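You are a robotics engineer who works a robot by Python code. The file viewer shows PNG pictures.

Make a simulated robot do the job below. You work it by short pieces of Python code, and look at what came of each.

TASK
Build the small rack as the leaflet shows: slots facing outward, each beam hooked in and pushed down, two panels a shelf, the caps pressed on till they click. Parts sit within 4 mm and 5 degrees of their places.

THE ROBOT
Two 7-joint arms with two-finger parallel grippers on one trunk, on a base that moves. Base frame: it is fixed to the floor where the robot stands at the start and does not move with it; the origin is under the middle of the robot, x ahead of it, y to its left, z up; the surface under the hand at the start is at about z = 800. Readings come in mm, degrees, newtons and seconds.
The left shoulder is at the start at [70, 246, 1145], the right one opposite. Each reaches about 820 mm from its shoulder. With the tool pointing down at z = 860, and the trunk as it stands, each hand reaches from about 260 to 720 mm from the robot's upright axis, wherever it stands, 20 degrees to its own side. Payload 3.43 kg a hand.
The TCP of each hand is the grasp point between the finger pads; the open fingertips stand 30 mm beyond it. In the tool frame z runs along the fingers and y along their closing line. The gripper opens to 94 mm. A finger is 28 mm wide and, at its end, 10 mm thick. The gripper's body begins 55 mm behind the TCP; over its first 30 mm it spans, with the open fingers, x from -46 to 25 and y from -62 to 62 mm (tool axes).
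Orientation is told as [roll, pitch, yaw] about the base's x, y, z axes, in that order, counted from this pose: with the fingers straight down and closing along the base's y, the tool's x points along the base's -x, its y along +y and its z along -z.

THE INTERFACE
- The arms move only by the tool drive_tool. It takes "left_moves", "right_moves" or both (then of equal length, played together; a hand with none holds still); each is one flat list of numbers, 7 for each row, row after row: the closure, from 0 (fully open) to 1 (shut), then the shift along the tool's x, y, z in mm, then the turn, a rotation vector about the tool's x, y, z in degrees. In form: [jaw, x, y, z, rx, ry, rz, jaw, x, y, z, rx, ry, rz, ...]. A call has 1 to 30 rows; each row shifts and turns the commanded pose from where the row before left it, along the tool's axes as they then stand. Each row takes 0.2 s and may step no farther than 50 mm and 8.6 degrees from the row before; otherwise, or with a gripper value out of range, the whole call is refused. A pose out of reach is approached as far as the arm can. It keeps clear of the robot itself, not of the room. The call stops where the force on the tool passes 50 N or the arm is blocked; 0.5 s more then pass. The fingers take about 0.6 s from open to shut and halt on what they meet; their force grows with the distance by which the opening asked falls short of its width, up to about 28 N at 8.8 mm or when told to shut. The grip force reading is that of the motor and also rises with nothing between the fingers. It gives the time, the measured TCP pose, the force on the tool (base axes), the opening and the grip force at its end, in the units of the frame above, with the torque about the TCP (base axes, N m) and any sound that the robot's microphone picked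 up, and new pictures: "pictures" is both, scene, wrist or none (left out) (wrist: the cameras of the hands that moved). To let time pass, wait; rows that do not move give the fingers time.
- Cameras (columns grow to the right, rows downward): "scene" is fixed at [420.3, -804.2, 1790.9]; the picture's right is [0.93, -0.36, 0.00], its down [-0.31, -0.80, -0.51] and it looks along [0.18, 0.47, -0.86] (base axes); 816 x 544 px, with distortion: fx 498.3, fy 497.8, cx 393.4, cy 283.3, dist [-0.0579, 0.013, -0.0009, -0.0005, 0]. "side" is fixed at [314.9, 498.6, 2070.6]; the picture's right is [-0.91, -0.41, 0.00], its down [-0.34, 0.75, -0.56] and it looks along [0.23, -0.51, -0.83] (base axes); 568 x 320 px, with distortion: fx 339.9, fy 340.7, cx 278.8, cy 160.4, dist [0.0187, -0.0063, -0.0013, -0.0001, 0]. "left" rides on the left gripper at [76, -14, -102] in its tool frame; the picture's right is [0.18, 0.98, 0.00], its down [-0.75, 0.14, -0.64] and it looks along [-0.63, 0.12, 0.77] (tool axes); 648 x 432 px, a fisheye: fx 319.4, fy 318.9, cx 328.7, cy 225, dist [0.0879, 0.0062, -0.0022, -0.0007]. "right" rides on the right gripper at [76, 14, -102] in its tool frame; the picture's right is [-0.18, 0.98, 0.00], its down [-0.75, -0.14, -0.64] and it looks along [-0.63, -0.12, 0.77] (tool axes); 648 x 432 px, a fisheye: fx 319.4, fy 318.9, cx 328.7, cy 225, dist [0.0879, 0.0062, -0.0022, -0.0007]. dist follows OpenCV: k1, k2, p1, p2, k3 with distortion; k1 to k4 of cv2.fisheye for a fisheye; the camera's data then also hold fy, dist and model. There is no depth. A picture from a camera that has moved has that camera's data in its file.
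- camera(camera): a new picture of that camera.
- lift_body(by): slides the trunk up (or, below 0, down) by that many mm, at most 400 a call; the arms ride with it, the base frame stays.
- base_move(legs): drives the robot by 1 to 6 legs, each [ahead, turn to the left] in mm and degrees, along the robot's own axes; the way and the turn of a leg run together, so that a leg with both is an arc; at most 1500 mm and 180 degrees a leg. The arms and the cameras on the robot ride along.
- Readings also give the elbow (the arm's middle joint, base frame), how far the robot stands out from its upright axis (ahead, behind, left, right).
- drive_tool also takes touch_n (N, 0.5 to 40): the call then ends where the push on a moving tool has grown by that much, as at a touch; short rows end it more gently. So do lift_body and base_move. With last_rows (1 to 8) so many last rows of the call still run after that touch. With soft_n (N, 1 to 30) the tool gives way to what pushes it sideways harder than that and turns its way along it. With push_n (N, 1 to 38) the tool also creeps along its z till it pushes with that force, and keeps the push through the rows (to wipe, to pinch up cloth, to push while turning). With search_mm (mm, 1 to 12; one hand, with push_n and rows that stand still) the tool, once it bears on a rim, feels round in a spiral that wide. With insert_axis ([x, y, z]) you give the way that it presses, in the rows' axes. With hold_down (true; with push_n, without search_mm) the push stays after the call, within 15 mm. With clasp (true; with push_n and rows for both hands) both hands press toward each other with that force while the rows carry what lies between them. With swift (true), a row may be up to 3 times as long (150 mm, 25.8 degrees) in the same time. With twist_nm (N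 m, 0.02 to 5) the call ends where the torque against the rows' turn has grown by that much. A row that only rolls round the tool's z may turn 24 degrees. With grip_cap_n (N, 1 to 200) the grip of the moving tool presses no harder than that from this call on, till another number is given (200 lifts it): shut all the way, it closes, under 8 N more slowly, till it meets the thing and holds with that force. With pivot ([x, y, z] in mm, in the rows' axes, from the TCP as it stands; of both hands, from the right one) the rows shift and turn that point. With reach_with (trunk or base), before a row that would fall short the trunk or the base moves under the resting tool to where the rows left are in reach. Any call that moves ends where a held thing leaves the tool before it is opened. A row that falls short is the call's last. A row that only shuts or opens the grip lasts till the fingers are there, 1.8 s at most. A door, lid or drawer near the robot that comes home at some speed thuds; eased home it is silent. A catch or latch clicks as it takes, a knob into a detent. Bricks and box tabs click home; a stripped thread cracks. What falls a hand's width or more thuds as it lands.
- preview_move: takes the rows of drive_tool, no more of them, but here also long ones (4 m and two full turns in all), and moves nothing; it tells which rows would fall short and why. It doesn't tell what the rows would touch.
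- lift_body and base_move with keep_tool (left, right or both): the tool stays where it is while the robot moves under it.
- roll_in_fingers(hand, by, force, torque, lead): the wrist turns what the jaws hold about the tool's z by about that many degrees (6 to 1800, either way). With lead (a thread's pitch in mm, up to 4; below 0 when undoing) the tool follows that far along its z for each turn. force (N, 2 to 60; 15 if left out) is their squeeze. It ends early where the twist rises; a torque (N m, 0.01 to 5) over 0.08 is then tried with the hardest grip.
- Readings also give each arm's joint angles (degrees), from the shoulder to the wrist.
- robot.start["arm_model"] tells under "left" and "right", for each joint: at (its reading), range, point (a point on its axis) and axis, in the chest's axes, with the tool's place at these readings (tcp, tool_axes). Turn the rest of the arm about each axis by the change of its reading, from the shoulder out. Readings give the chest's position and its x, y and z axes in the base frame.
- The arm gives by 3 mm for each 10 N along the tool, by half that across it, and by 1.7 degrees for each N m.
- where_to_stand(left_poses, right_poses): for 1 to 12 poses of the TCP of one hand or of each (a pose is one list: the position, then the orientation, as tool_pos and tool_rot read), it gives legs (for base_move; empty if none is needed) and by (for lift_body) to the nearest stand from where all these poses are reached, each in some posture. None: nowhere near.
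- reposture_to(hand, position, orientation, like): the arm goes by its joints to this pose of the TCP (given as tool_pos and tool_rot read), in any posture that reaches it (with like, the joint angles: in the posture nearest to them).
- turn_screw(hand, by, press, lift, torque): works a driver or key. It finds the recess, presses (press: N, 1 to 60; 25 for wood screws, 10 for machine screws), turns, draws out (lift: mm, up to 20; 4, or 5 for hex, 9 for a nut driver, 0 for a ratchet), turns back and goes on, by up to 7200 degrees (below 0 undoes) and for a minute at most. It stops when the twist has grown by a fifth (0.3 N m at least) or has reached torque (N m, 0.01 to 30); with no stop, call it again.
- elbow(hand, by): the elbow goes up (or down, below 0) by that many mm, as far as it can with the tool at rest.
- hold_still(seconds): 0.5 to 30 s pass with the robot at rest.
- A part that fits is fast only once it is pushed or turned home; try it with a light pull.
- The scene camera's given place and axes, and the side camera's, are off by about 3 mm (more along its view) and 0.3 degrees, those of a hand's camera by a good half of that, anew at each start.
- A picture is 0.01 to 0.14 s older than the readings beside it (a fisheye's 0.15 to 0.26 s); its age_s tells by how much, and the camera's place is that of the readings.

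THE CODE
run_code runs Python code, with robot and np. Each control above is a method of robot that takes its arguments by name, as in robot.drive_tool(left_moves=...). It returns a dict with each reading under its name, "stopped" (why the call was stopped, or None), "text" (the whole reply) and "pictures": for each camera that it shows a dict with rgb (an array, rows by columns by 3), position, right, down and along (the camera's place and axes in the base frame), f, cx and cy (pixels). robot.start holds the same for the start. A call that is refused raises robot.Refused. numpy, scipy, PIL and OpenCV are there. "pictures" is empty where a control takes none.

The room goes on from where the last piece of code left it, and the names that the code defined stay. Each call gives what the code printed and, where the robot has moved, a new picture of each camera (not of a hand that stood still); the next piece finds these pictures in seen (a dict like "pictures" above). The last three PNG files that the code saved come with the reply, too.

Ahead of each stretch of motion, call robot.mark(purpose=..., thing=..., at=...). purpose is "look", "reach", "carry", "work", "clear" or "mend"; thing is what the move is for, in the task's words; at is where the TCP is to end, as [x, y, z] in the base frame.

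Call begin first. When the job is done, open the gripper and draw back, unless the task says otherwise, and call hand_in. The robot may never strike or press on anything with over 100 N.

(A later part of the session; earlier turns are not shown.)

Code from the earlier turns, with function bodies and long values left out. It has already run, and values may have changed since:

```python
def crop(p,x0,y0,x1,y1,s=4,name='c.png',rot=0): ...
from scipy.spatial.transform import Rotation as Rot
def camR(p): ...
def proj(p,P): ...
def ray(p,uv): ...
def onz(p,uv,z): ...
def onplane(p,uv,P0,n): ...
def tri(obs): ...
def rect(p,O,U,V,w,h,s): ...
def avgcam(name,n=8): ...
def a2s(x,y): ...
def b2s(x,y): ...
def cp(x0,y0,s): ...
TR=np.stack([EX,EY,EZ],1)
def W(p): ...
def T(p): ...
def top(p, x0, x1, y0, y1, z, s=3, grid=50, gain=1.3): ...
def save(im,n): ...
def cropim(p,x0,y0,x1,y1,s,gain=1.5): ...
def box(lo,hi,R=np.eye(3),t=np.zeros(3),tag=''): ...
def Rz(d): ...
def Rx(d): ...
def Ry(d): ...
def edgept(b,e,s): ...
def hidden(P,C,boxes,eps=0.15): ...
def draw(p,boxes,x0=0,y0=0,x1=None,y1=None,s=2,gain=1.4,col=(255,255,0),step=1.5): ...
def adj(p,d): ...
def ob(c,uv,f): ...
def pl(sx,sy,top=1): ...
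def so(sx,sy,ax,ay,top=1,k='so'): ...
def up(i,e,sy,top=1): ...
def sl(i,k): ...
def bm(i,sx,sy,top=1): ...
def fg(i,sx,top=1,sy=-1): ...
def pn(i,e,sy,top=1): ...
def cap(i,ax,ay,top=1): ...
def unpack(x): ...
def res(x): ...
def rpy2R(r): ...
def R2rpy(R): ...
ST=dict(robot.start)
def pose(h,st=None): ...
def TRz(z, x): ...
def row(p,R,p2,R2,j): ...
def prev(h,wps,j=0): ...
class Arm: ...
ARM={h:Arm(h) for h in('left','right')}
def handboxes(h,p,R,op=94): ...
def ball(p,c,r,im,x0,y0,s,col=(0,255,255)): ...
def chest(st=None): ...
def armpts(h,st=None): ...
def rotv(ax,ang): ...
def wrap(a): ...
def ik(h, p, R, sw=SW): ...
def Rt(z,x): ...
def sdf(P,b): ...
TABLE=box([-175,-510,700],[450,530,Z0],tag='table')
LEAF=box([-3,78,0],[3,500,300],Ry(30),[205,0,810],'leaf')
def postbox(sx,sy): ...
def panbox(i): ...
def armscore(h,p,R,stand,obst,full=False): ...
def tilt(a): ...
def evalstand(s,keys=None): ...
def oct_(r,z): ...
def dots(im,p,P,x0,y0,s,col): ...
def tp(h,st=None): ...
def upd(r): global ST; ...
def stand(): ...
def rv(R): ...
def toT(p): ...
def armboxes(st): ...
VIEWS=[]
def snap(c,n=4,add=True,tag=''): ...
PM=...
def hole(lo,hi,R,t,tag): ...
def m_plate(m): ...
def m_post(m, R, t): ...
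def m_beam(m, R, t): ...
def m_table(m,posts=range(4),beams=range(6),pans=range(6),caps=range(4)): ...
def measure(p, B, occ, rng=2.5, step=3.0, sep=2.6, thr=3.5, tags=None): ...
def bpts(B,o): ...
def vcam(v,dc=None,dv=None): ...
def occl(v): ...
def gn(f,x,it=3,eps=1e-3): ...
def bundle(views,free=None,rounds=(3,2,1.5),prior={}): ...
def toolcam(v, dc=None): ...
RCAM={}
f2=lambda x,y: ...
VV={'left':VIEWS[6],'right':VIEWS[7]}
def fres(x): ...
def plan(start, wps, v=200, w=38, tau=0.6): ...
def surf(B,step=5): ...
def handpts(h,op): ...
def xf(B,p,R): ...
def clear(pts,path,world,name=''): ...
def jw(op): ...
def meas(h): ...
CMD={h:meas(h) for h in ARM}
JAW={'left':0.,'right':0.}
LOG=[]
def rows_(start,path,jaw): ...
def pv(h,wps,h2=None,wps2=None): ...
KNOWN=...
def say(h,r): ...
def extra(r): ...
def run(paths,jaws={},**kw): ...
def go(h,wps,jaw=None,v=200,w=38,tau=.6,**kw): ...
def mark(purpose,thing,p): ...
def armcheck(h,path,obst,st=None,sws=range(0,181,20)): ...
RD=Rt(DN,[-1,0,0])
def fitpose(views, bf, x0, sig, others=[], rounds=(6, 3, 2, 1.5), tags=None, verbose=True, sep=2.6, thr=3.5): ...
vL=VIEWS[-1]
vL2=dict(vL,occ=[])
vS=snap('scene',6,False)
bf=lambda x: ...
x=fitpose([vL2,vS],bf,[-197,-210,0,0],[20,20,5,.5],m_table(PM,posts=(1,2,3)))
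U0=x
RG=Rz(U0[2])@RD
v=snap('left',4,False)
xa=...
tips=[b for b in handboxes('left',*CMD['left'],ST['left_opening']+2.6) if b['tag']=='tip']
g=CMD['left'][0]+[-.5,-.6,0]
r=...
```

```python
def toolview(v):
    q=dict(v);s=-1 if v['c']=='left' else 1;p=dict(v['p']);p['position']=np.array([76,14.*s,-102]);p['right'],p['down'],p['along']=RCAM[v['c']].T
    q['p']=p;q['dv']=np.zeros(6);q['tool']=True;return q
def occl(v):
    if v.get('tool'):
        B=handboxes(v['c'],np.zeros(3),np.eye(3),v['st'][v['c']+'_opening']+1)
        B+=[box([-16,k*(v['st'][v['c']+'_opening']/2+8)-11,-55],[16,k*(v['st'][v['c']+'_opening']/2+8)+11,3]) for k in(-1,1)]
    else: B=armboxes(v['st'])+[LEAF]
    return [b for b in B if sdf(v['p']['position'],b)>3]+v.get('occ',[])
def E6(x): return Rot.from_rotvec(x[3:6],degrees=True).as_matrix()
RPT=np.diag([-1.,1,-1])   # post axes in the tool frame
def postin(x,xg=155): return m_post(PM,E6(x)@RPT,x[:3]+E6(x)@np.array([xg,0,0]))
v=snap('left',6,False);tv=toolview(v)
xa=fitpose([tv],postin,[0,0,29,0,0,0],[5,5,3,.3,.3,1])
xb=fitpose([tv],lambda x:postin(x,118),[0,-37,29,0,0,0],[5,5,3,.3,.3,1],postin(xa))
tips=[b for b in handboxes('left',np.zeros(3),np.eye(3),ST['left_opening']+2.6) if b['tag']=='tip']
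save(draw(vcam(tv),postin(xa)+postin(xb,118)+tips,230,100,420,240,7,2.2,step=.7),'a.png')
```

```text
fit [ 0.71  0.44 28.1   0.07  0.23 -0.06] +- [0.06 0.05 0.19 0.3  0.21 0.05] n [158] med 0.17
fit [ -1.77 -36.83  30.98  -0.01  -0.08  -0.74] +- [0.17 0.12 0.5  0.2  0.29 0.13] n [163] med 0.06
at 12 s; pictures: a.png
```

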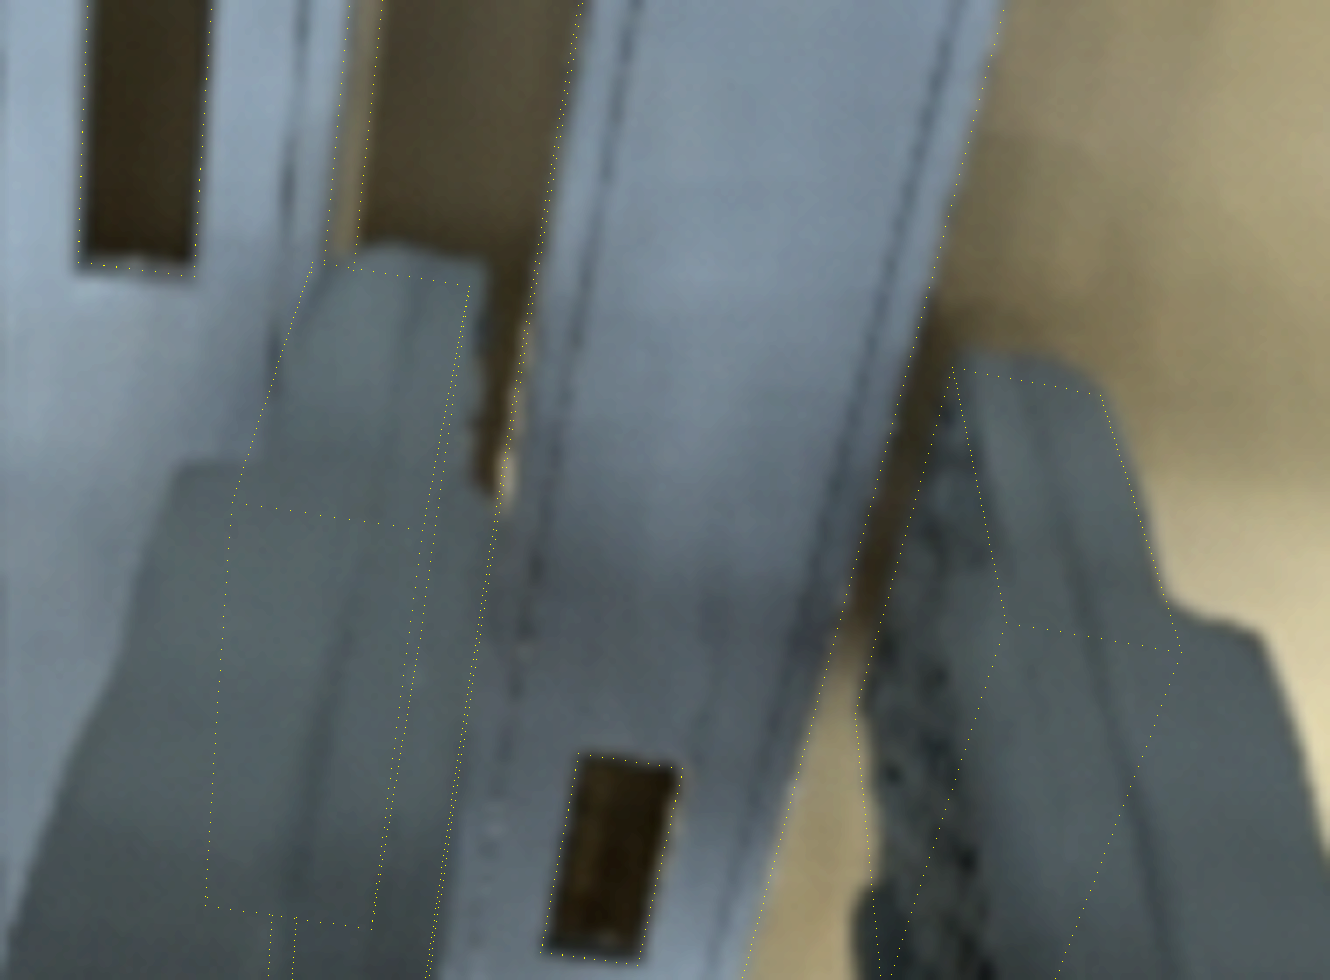

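```python
def onpath(start,path,p):
    best=None;pts=[start]+list(path)
    for (a,Ra),(b,Rb) in zip(pts[:-1],pts[1:]):
        d=b-a;L=d@d;s=0 if L<1e-9 else np.clip((p-a)@d/L,0,1);e=np.linalg.norm(a+s*d-p)
        if best is None or e<best[0]: best=(e,a+s*d,Ra@Rot.from_rotvec(s*rv(Ra.T@Rb),degrees=True).as_matrix())
    return best[1],best[2]
def run(paths,jaws={},**kw):
    n=max(len(p) for p in paths.values());P={};J={}
    for h,p in paths.items():
        P[h]=list(p)+[p[-1]]*(n-len(p));j=jaws.get(h,JAW[h]);j=list(j) if hasattr(j,'__len__') else [j];J[h]=j+[j[-1]]*(n-len(j))
    for a in range(0,n,30):
        c0=dict(CMD)
        r=upd(robot.drive_tool(**{h+'_moves':rows_(CMD[h],P[h][a:a+30],J[h][a:a+30]) for h in P},**kw))
        for h in P:
            CMD[h]=P[h][min(n,a+30)-1];JAW[h]=J[h][min(n,a+30)-1]
            if r['stopped']:
                CMD[h]=onpath(c0[h],P[h][a:a+30],tp(h)[0]) if "row's line" in r['stopped'] else meas(h)
        if r['stopped']: break
    for h in P: say(h,r);LOG.append((h,CMD[h],tp(h),r['stopped']))
    extra(r);return r
def extra(r):
    ks=[h+'_'+k for h in ARM for k in('tool_pos','tool_rot','wrist_force','moment','opening','grasp_force','joint angles','elbow')]
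    for l in r['text'].split('\n'):
        k=l.split(':')[0]
        if k not in KNOWN and k not in ks and 'joints allow' not in k: print('   >>',l)
CMD['left']=(np.array([g[0],g[1],862.6]),RG)
g=CMD['left'][0]+[0,1.7,0]
r=go('left',[(g+[0,0,1.5],RG,10),(np.array([g[0],g[1],844.5]),RG,25)],tau=.1,touch_n=5)
if not r['stopped']:
    r=run({'left':[CMD['left']]},{'left':1.})
```

```text
L t=14.1 p=[ -43.8 -203.8  844.5] err=[-0.4  1.1  0. ] rot=[ 0.1  -0.2  -0.14] F=[ 0.6 -0.1 -0.1] M=[-0.03 -0.02  0.  ] op=28.7 g=0.2 q=[113 -15  45  79 -34 -59  89] el=[-145.   49. 1234.]
L t=14.6 p=[ -43.6 -203.9  844.4] err=[-0.1  1.1 -0.1] rot=[ 0.2  -0.2  -0.14] F=[ 0.6  0.2 -0.8] M=[ 0.03 -0.06  0.  ] op=23.7 g=27.6 q=[113 -15  45  79 -34 -59  89] el=[-145.   49. 1234.]
   >> left_mean force: [0.37, -0.14, 0.27]
   >> right_mean force: [-0.17, -0.34, 0.16]
at 15 s; pictures: scene, left, side
```

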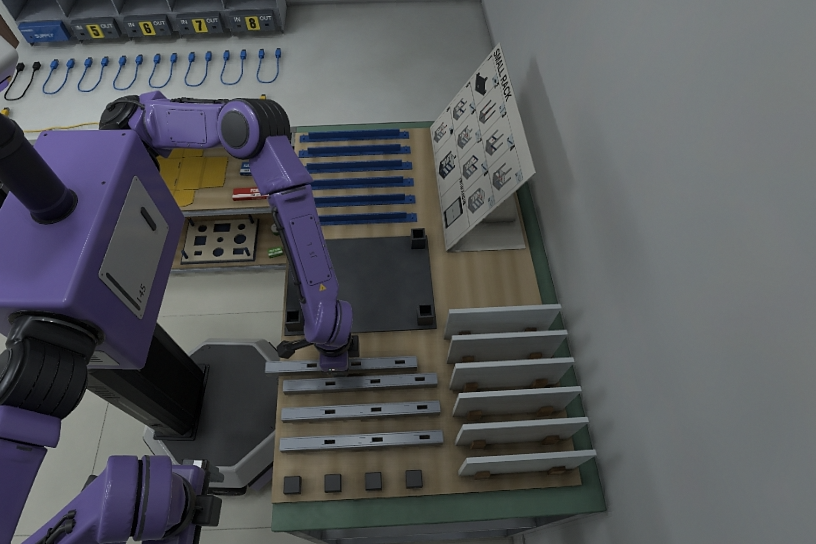

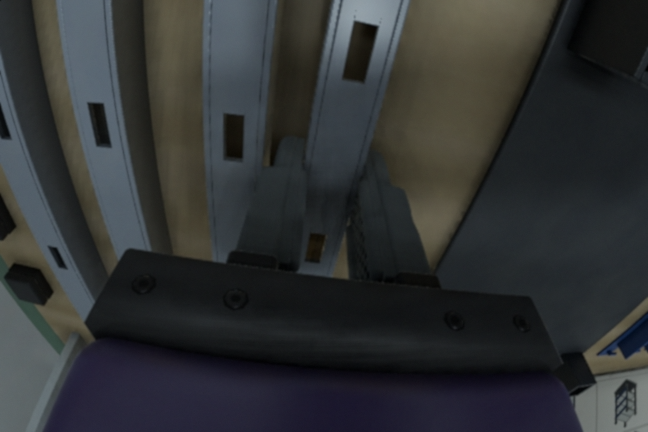

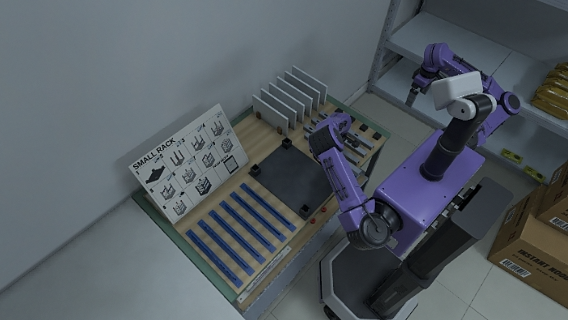

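```python
def fuse(h,k=.5):
    p,R=meas(h);c,Rc=CMD[h];CMD[h]=(c+k*(p-c),Rot.from_rotvec(k*rv(R@Rc.T),degrees=True).as_matrix()@Rc)
fuse('left',.8)
def sock(a,b): return Rz(PM['yaw'])@[a*140,b*100,0]+[PM['cx'],PM['cy'],0]
def holdpost(h,x0=[0,0,11,0,0,0]):
    v=snap(h,5,False);tv=toolview(v)
    x=fitpose([tv],postin,x0,[4,1,1.5,.3,.5,.5],rounds=(5,3,2,1.5));return x,tv
XP,tv=holdpost('left')
save(draw(vcam(tv),postin(XP),230,0,450,290,4,2.2),'a.png')
def postpose(x,side,foot):
    # tool pose that stands the held post with its foot's middle at 'foot', slots to 'side'
    Rp=Rz(PM['yaw'])@np.stack([[0,0,1.],np.cross([0,side,0],[0,0,1.]),[0,side,0]],1)
    R=Rp@(E6(x)@RPT).T;f=x[:3]+E6(x)@np.array([155,0,11.5])
    return np.array(foot,float)-R@f,R
hp,hR=postpose(XP,1,sock(1,1)+[0,0,864]);print(hp,hR)
p0,Ra=CMD['left']
path=plan(CMD['left'],[(p0+[0,0,30],Ra,100),(p0+[5,15,80],Ra),(hp+[0,0,35],hR),(hp,hR,80)])
WORLD=m_table(PM,posts=(1,2,3))+[TABLE,LEAF]
clear(surf(postin(XP)[:1]),path[3:],WORLD,'post');clear(handpts('left',24),path[3:],WORLD,'hand');pv('left',path)
```

```text
fit [-0.75  0.02 10.65  0.05  0.19  0.31] +- [0.06 0.06 0.18 0.3  0.27 0.06] n [119] med 0.19
[ 138.17  120.92 1018.22] [[-0.01  1.   -0.  ]
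 [-0.   -0.   -1.  ]
 [-1.   -0.01  0.  ]]
clear post 21 {'socket': (8.0, 20, [154.0, -11.0, 33.0])}
clear hand 21 {}
preview left every row is in reach
at 15 s; pictures: scene, side, a.png
```

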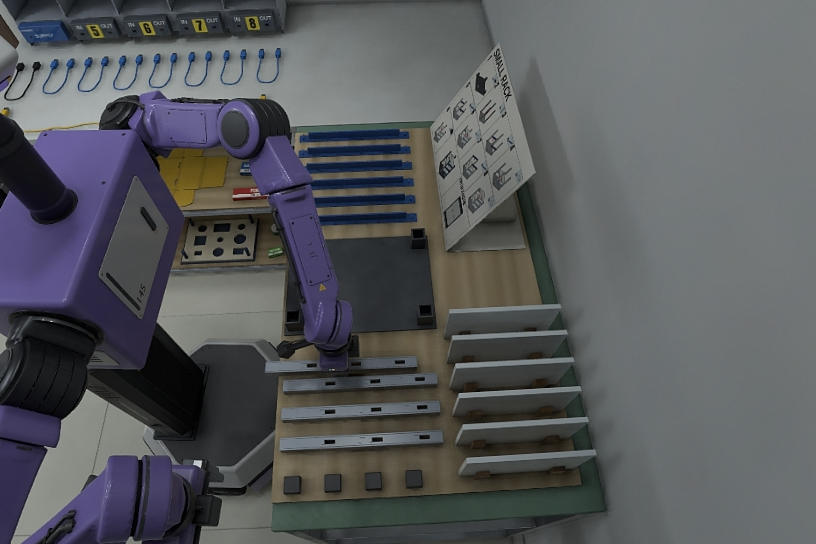

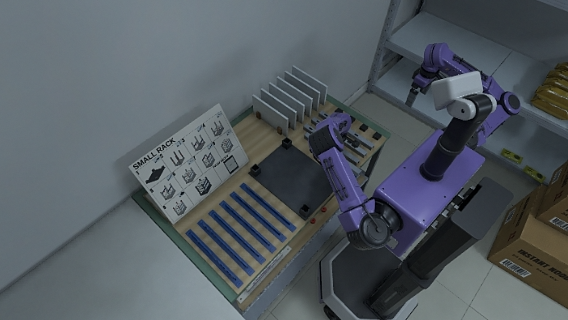

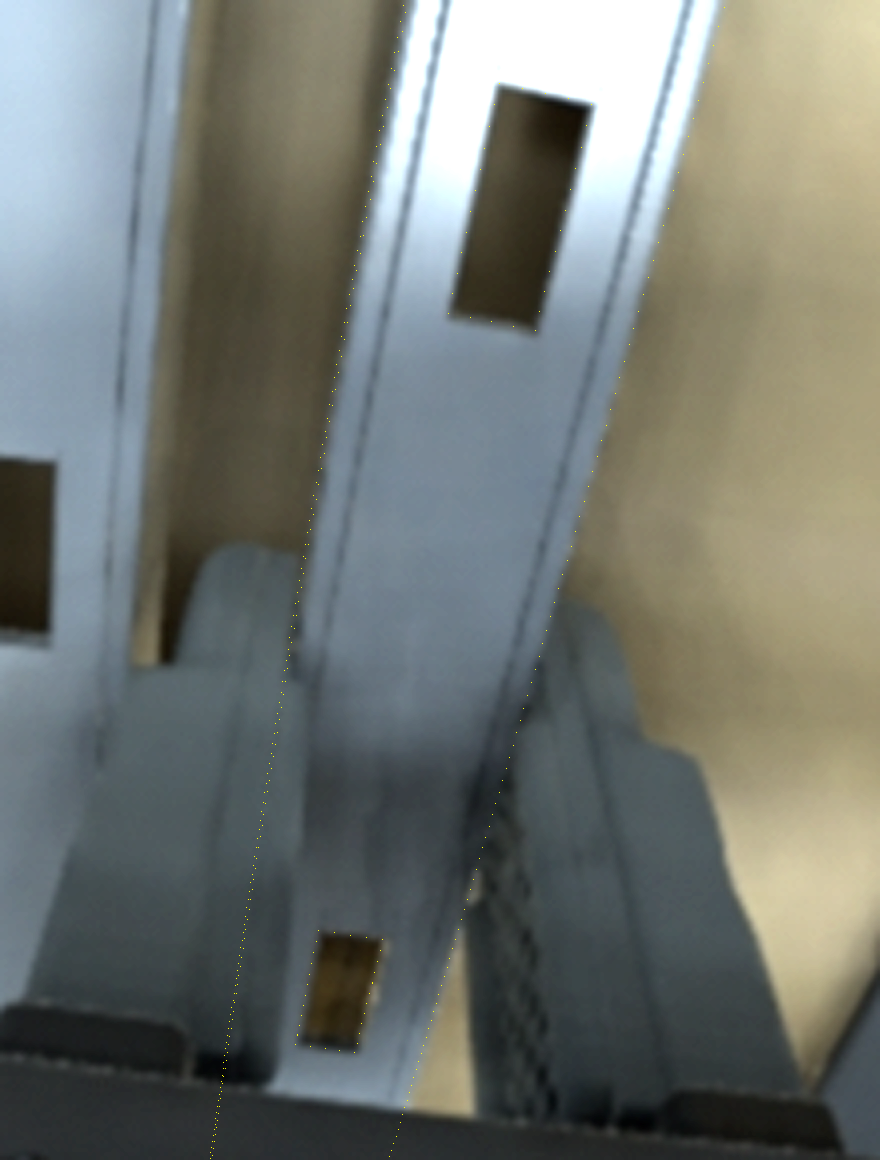

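```python
mark('carry','upright',hp-[0,0,49])
r=run({'left':path});fuse('left')
XP,tv=holdpost('left',XP)
def heldpost(h,x): return xf(postin(x),*CMD[h])
vS=snap('scene',6,False);vD=snap('side',6,False)
B=heldpost('left',XP)+m_table(PM,posts=(1,2,3))
save(draw(vcam(vS),B,385,120,495,260,8),'a.png');save(draw(vcam(vD),B,220,100,300,200,10,2),'b.png')
```

```text
L t=20.8 p=[ 138.2  121.5 1017.2] err=[ 0.   0.6 -1. ] rot=[-0.11  0.32  0.5 ] F=[-0.4  0.2 -1.2] M=[0.04 0.01 0.01] op=23.7 g=28.2 q=[ 67  50 105  60  19 -93 -71] el=[-193.  352. 1076.]
fit [-0.77  0.47 12.04  0.05  0.08 -0.23] +- [0.07 0.07 0.18 0.3  0.26 0.07] n [109] med 0.10
at 21 s; pictures: scene, left, side, a.png, b.png
```

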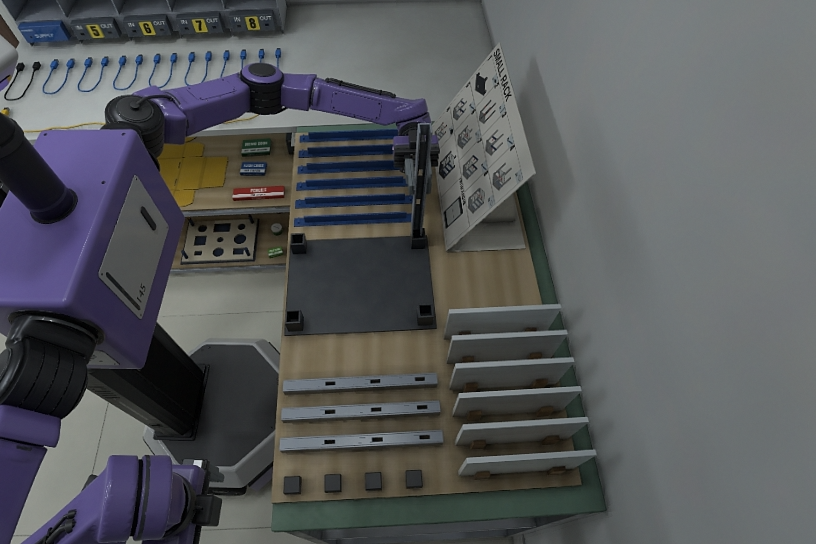

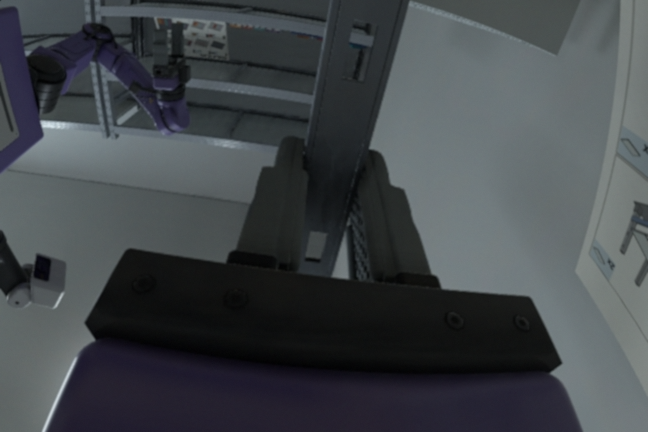

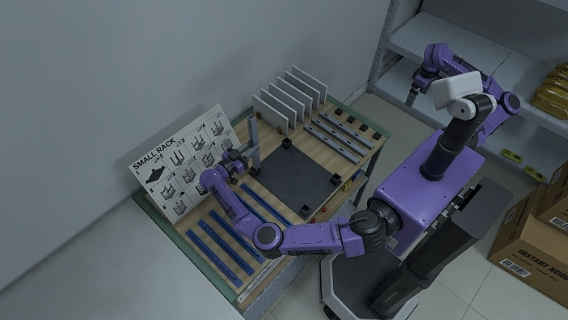

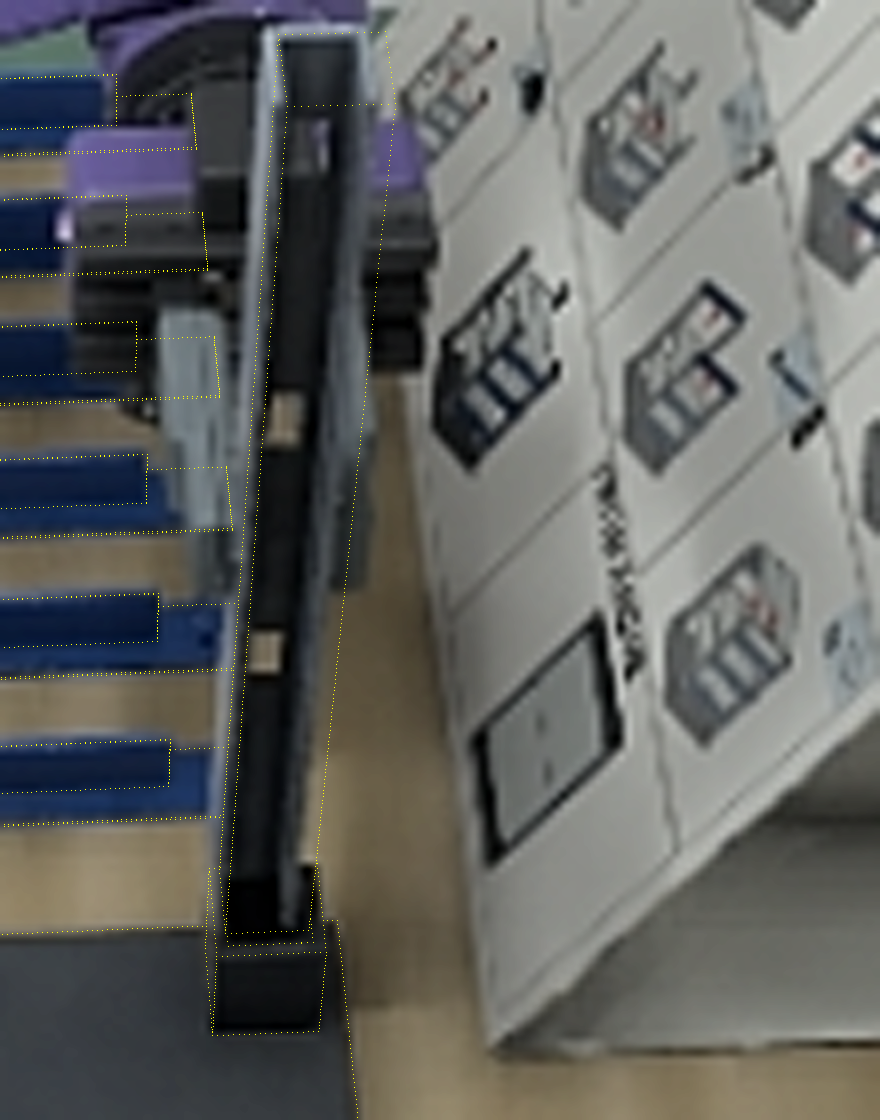

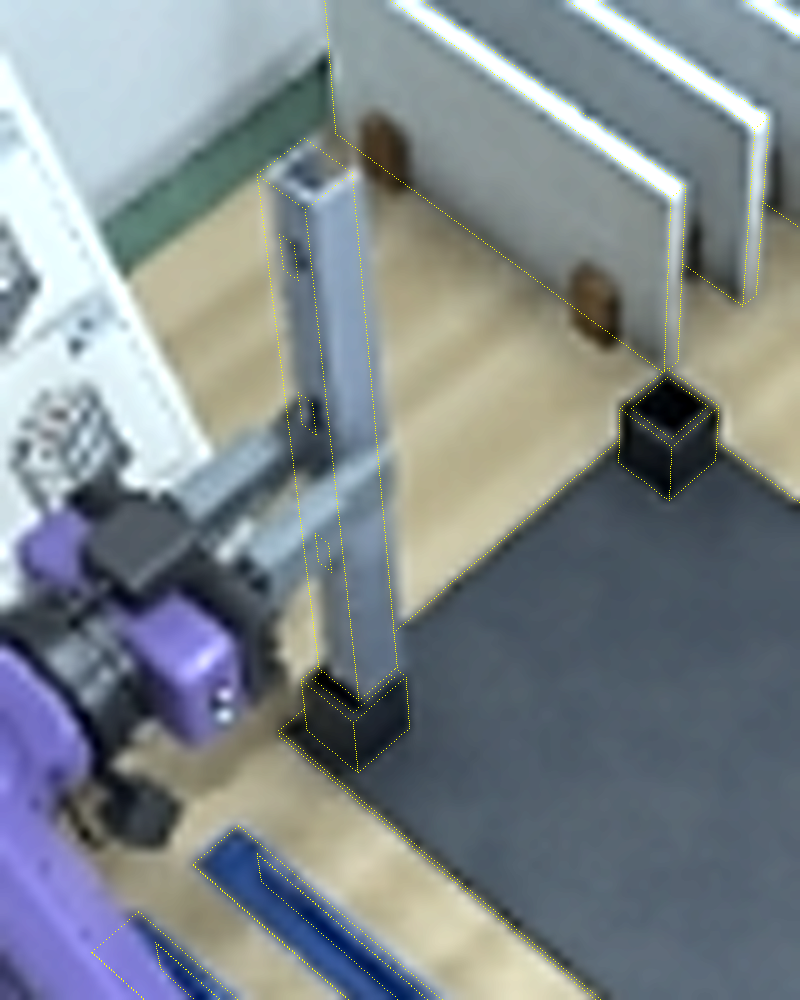

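```python
def chan(R,t,w=3.):
    m=PM;L=310;B=[box([0,-12,-w],[L,12,0],R,t,'post'),box([0,-12,-23.5],[L,-12+w,0],R,t,'post'),box([0,12-w,-23.5],[L,12,0],R,t,'post')]
    return B
def upright(x,side):
    # x: foot middle (3), lean about X, Y, turn about Z
    Rp=E6(x)@Rz(PM['yaw'])@np.stack([[0,0,1.],np.cross([0,side,0],[0,0,1.]),[0,side,0]],1)
    return Rp,x[:3]+Rp@[0,0,11.75]
def stdpost(x,side): return m_post(dict(PM,ud=23.5),*upright(x,side))
x0=np.array([134.5,98.9,864,0,0,0])
xs=fitpose([vS,vD],lambda x:stdpost(x,1)[:1],x0,[4,4,2,.7,.7,.7],m_plate(PM),rounds=(2,1.5,1.2))
B=chan(*upright(xs,1))+m_plate(PM)
save(draw(vcam(vS),B,400,115,450,255,10,2),'a.png');save(draw(vcam(vD),B,235,108,275,183,16,2),'b.png')
B=handboxes('left',*CMD['left'],24)
save(draw(vcam(vD),B,190,130,270,210,14,2),'c.png')
p,R=tp('left');c,Rc=chest();f=ARM['left'].fk(ST['left_joint angles']);print(p,T(Rc@f[0]+c),rv(TR.T@Rc@f[1]@R.T),stand())
for k in('left',):
    v=snap(k,1,False);print(v['p']['position']-R@[76,-14,-102],rv(camR(v['p']).T@RCAM[k].T@R.T))
```

```text
fit [133.11  97.73 865.27  -0.02   0.07  -0.44] +- [0.56 1.   0.57 0.23 0.13 0.66] n [29, 46] med 0.11
[ 138.21  121.51 1017.2 ] [ 136.89  120.87 1016.92] [-0.03 -0.08 -0.08] (np.float64(-484.55445714690285), np.float64(-82.79238352281101), np.float64(-3.7333884377633484), np.float64(1146.4))
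[ 137.3   121.58 1018.88] [ 0.12 -0.1  -0.24]
at 21 s; pictures: a.png, b.png, c.png
```

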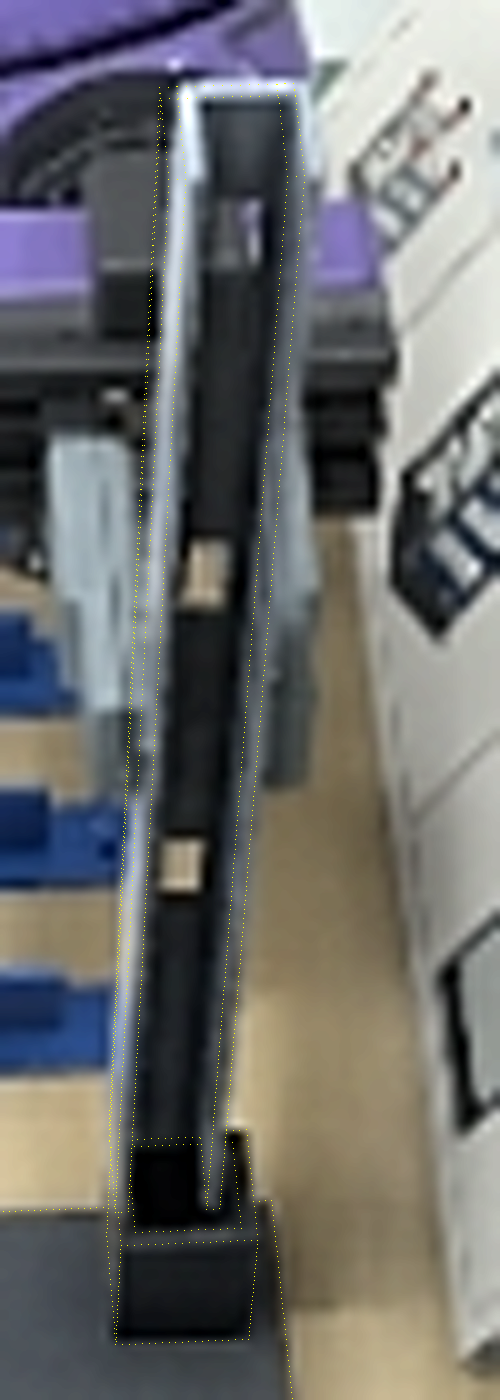

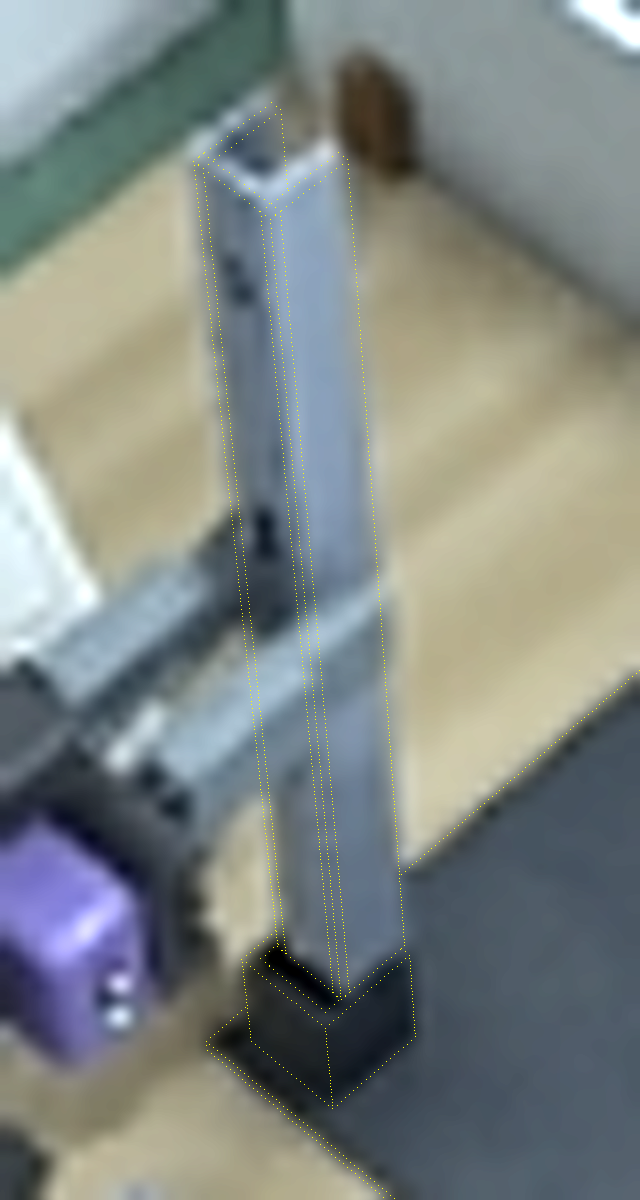

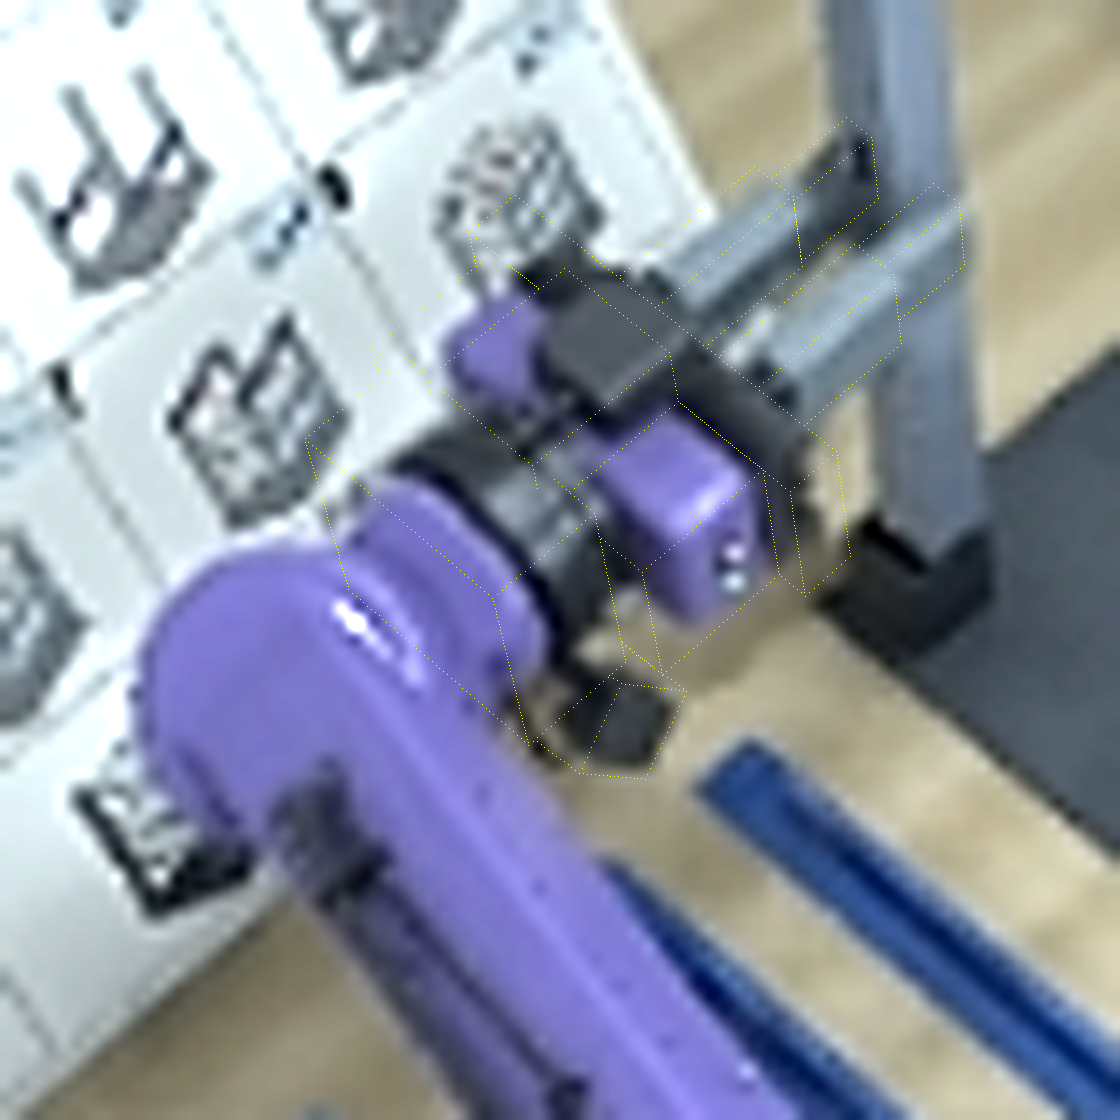

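```python
def about(h,pt,d=(0,0,0),rot=(0,0,0),base=None):
    p,R=base or CMD[h];Q=Rot.from_rotvec(rot,degrees=True).as_matrix();pt=np.array(pt,float)
    return pt+Q@(p-pt)+np.array(d,float),Q@R
def footof(h,x): p,R=CMD[h];return p+R@(x[:3]+E6(x)@np.array([155,0,11.5]))
print(footof('left',XP))
tgt=about('left',footof('left',XP),[4.1,.8,-6],[0.05,-.35,-.38])
r=go('left',[tgt],v=25,tau=.3)
vS=snap('scene',8,False);vD=snap('side',8,False)
xs=np.array([*sock(1,1)[:2],858.5,0,0,0]);B=chan(*upright(xs,1))+m_plate(PM)
save(np.concatenate([draw(vcam(vS),B,400,115,450,255,9,2),cropim(vS['p'],400,115,450,255,9,2)],1),'a.png');save(np.concatenate([draw(vcam(vD),B,235,108,275,183,16,2),cropim(vD['p'],235,108,275,183,16,2)],1),'b.png')
```

```text
[136.82  97.23 863.57]
L t=21.7 p=[ 141.6  121.1 1010.6] err=[ 0.1 -0.8 -1.1] rot=[-0.09 -0.03  0.03] F=[ 0.2 -0.3 -2.2] M=[ 0.02 -0.    0.02] op=23.7 g=28.3 q=[ 67  49 105  57  20 -95 -71] el=[-188.  343. 1075.]
at 22 s; pictures: scene, left, side, a.png, b.png
```

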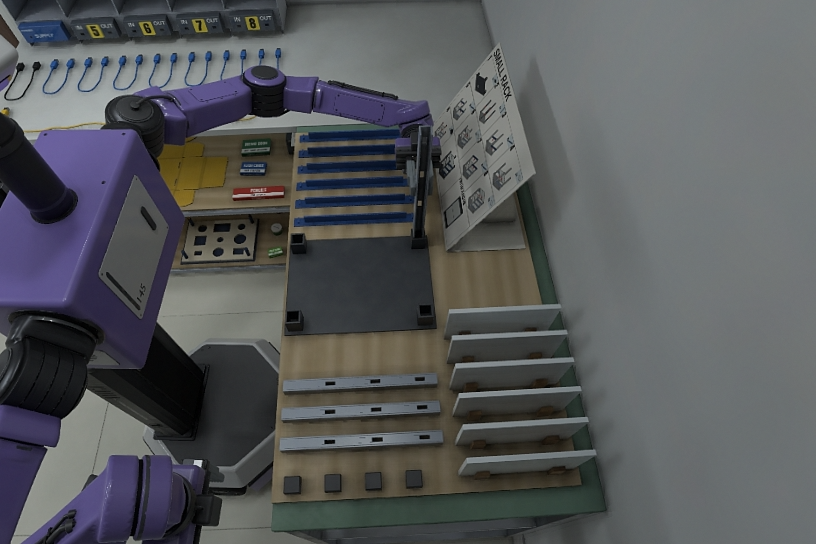

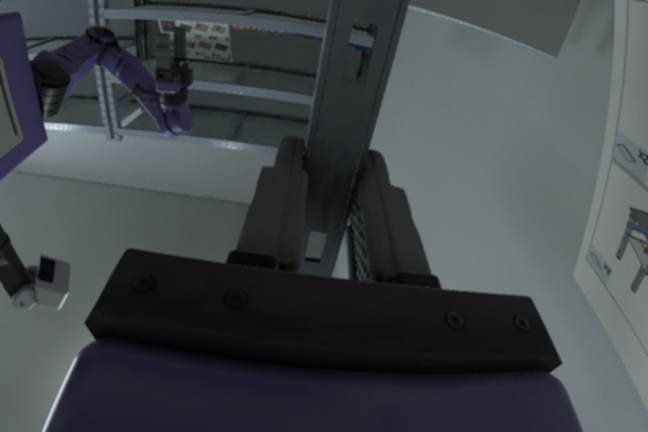

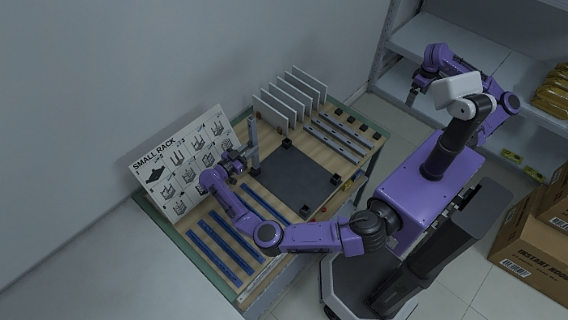

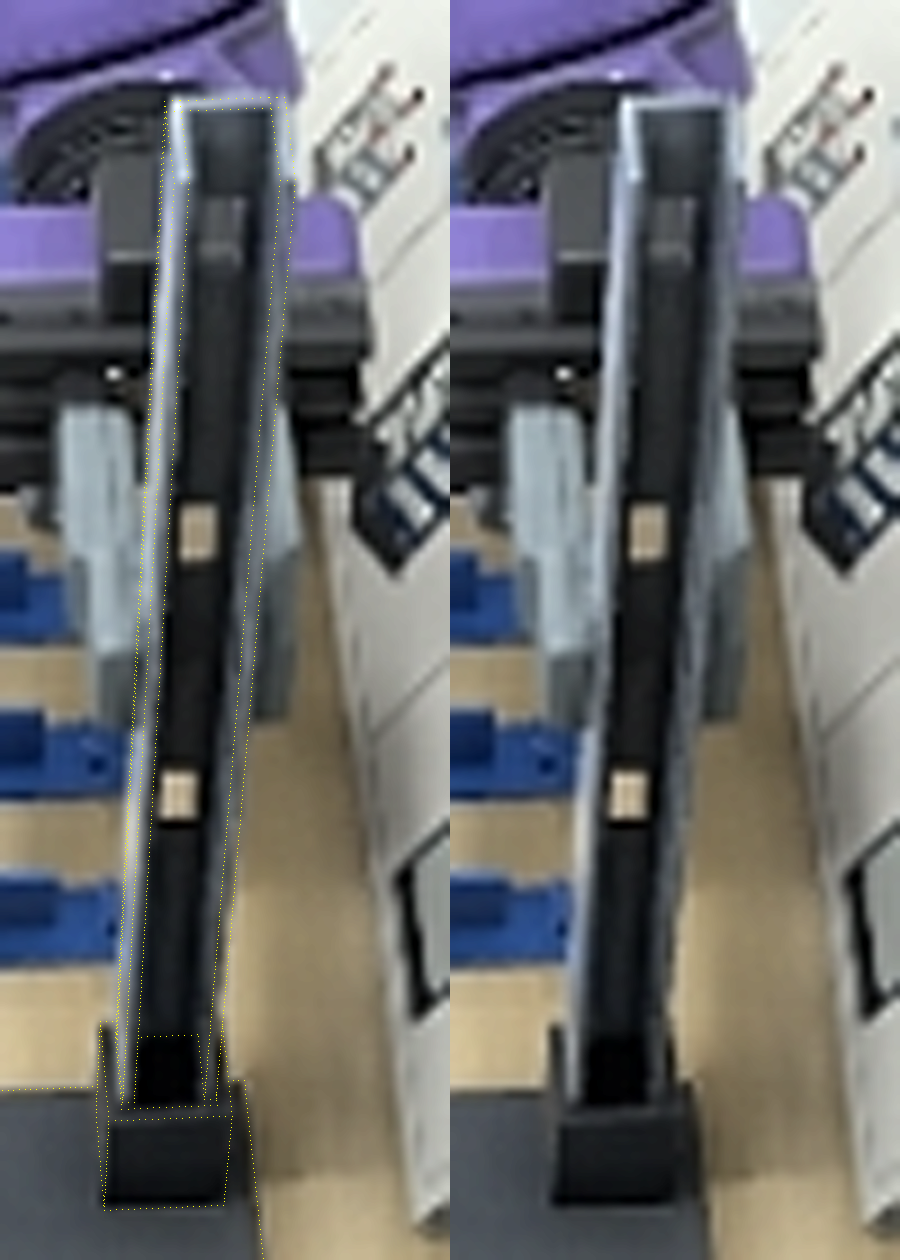

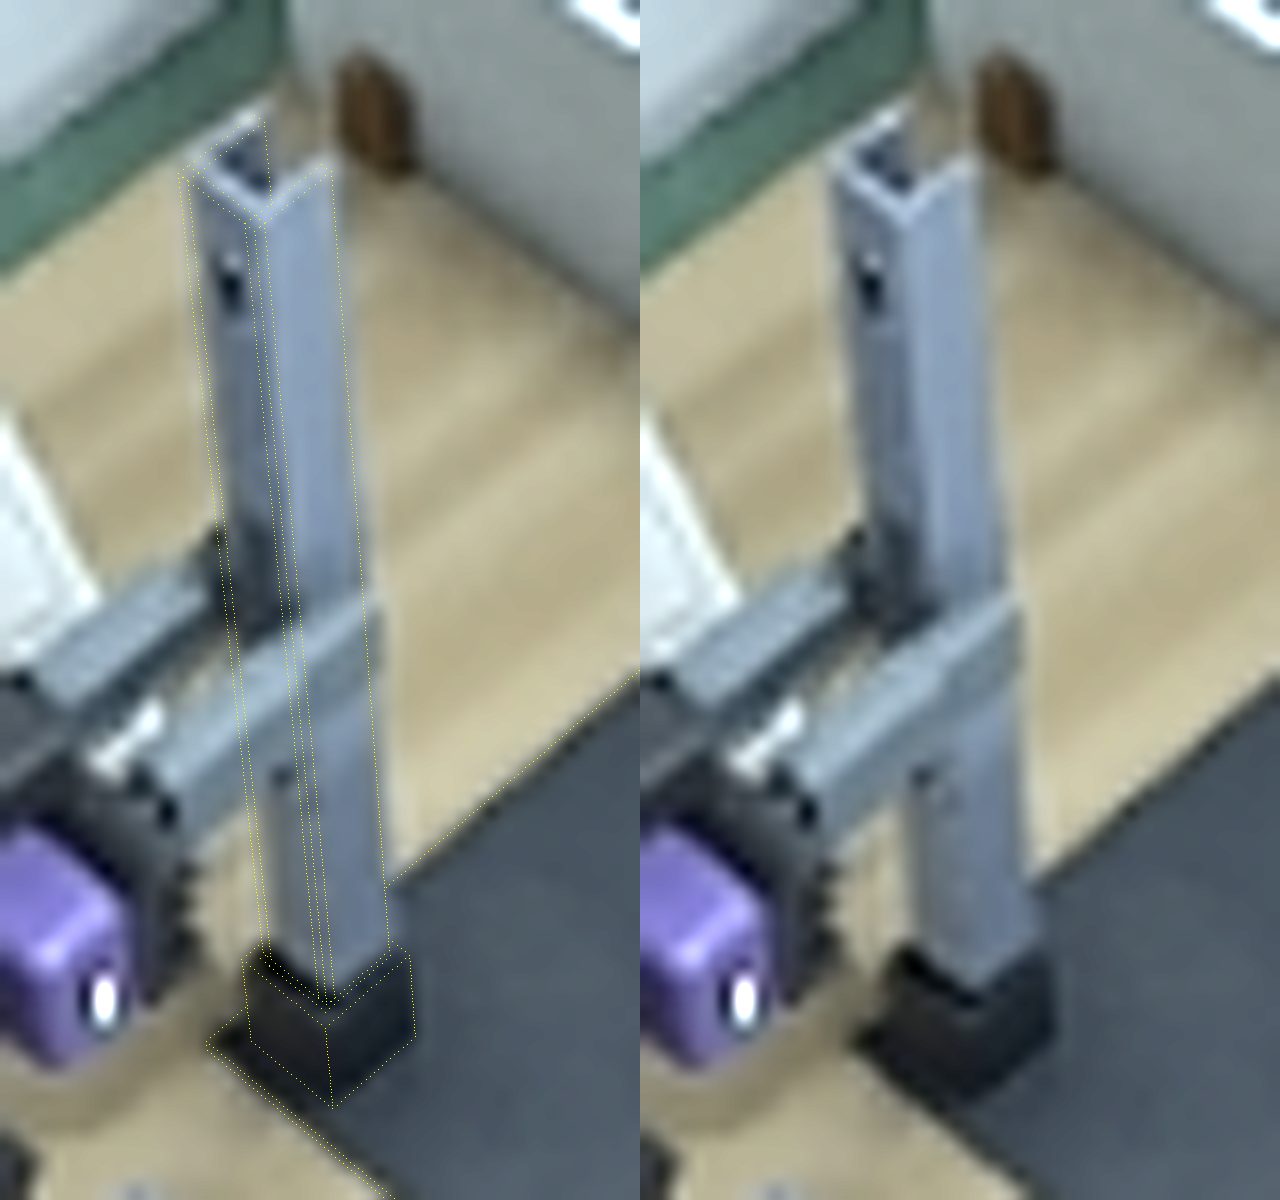

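```python
p,R=CMD['left'];z_h=p[2]
r=go('left',[(p+[.3,1.7,-1],R,10),(p+[.3,1.7,-50],R,25)],tau=.1,touch_n=5)
print('sunk',z_h-CMD['left'][0][2])
```

```text
L t=24.8 p=[141.5 123.7 965.7] err=[-0.3  0.1  0. ] rot=[-0.18  0.02 -0.07] F=[-0.6 -0.5 -0.1] M=[-0.02  0.03 -0.02] op=23.7 g=28.2 q=[  64   45  104   50   22 -100  -74] el=[-180.  327. 1057.]
   >> stopped in row 12 (left hand): the force on the tool changed by as much as was asked; the commanded pose now lies on the row's line, as far along as the tool got
sunk 46.035786884386994
at 25 s; pictures: scene, left, side
```

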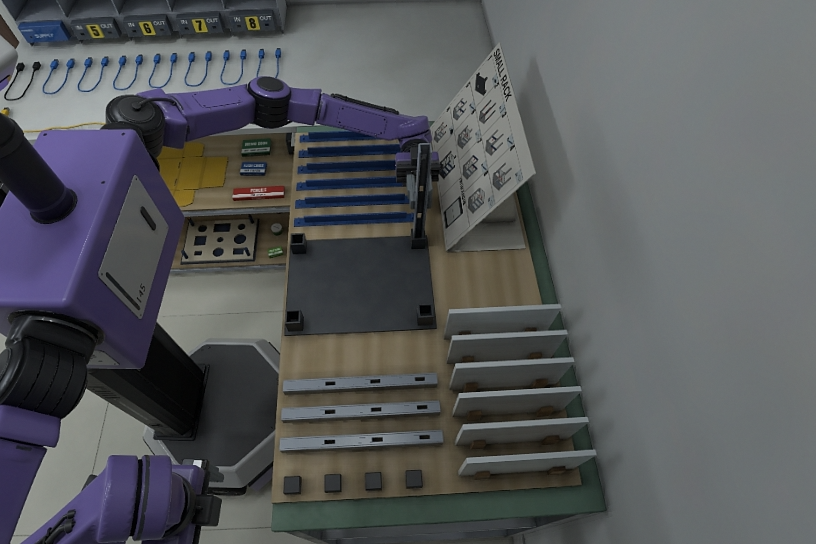

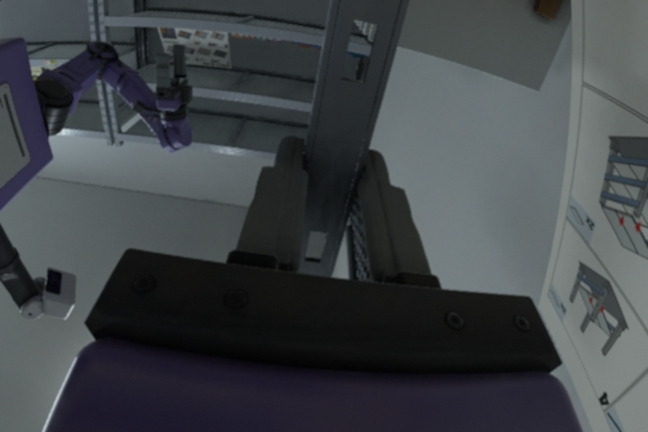

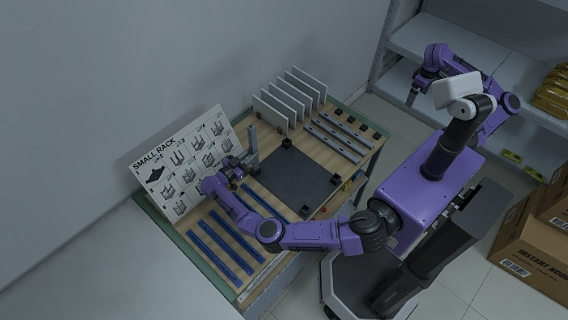

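```python
p,R=CMD['left'];mark('work','upright',p-[0,0,3])
r=run({'left':[(p-[0,0,1.5],R),(p-[0,0,3],R),(p-[0,0,3],R),(p-[0,0,3],R)]})
vS=snap('scene',8,False);vD=snap('side',8,False);XP2,tv=holdpost('left',XP)
xs=np.array([*sock(1,1)[:2],815,0,0,0]);B=chan(*upright(xs,1))+m_plate(PM)
save(np.concatenate([draw(vcam(vS),B,400,135,450,255,10,2),cropim(vS['p'],400,135,450,255,10,2)],1),'a.png');save(np.concatenate([draw(vcam(vD),B,235,118,275,183,16,2),cropim(vD['p'],235,118,275,183,16,2)],1),'b.png')
save(np.rot90(cropim(tv['p'],540,110,648,400,5,1.8),2),'c.png')
```

```text
L t=25.7 p=[141.1 123.9 965.6] err=[-0.7  0.3  2.9] rot=[-0.1  -0.12 -0.07] F=[-1.5  1.6  7. ] M=[ 0.03  0.07 -0.01] op=23.7 g=28.1 q=[  64   45  104   49   22 -100  -74] el=[-179.  328. 1055.]
   >> left_mean force: [-0.48, 1.2, 5.29]
   >> right_mean force: [-0.15, 0.49, 0.56]
fit [-0.49  0.46 11.7   0.08  0.3  -0.33] +- [0.06 0.07 0.17 0.3  0.25 0.07] n [99] med 0.10
at 26 s; pictures: scene, left, side, a.png, b.png, c.png
```

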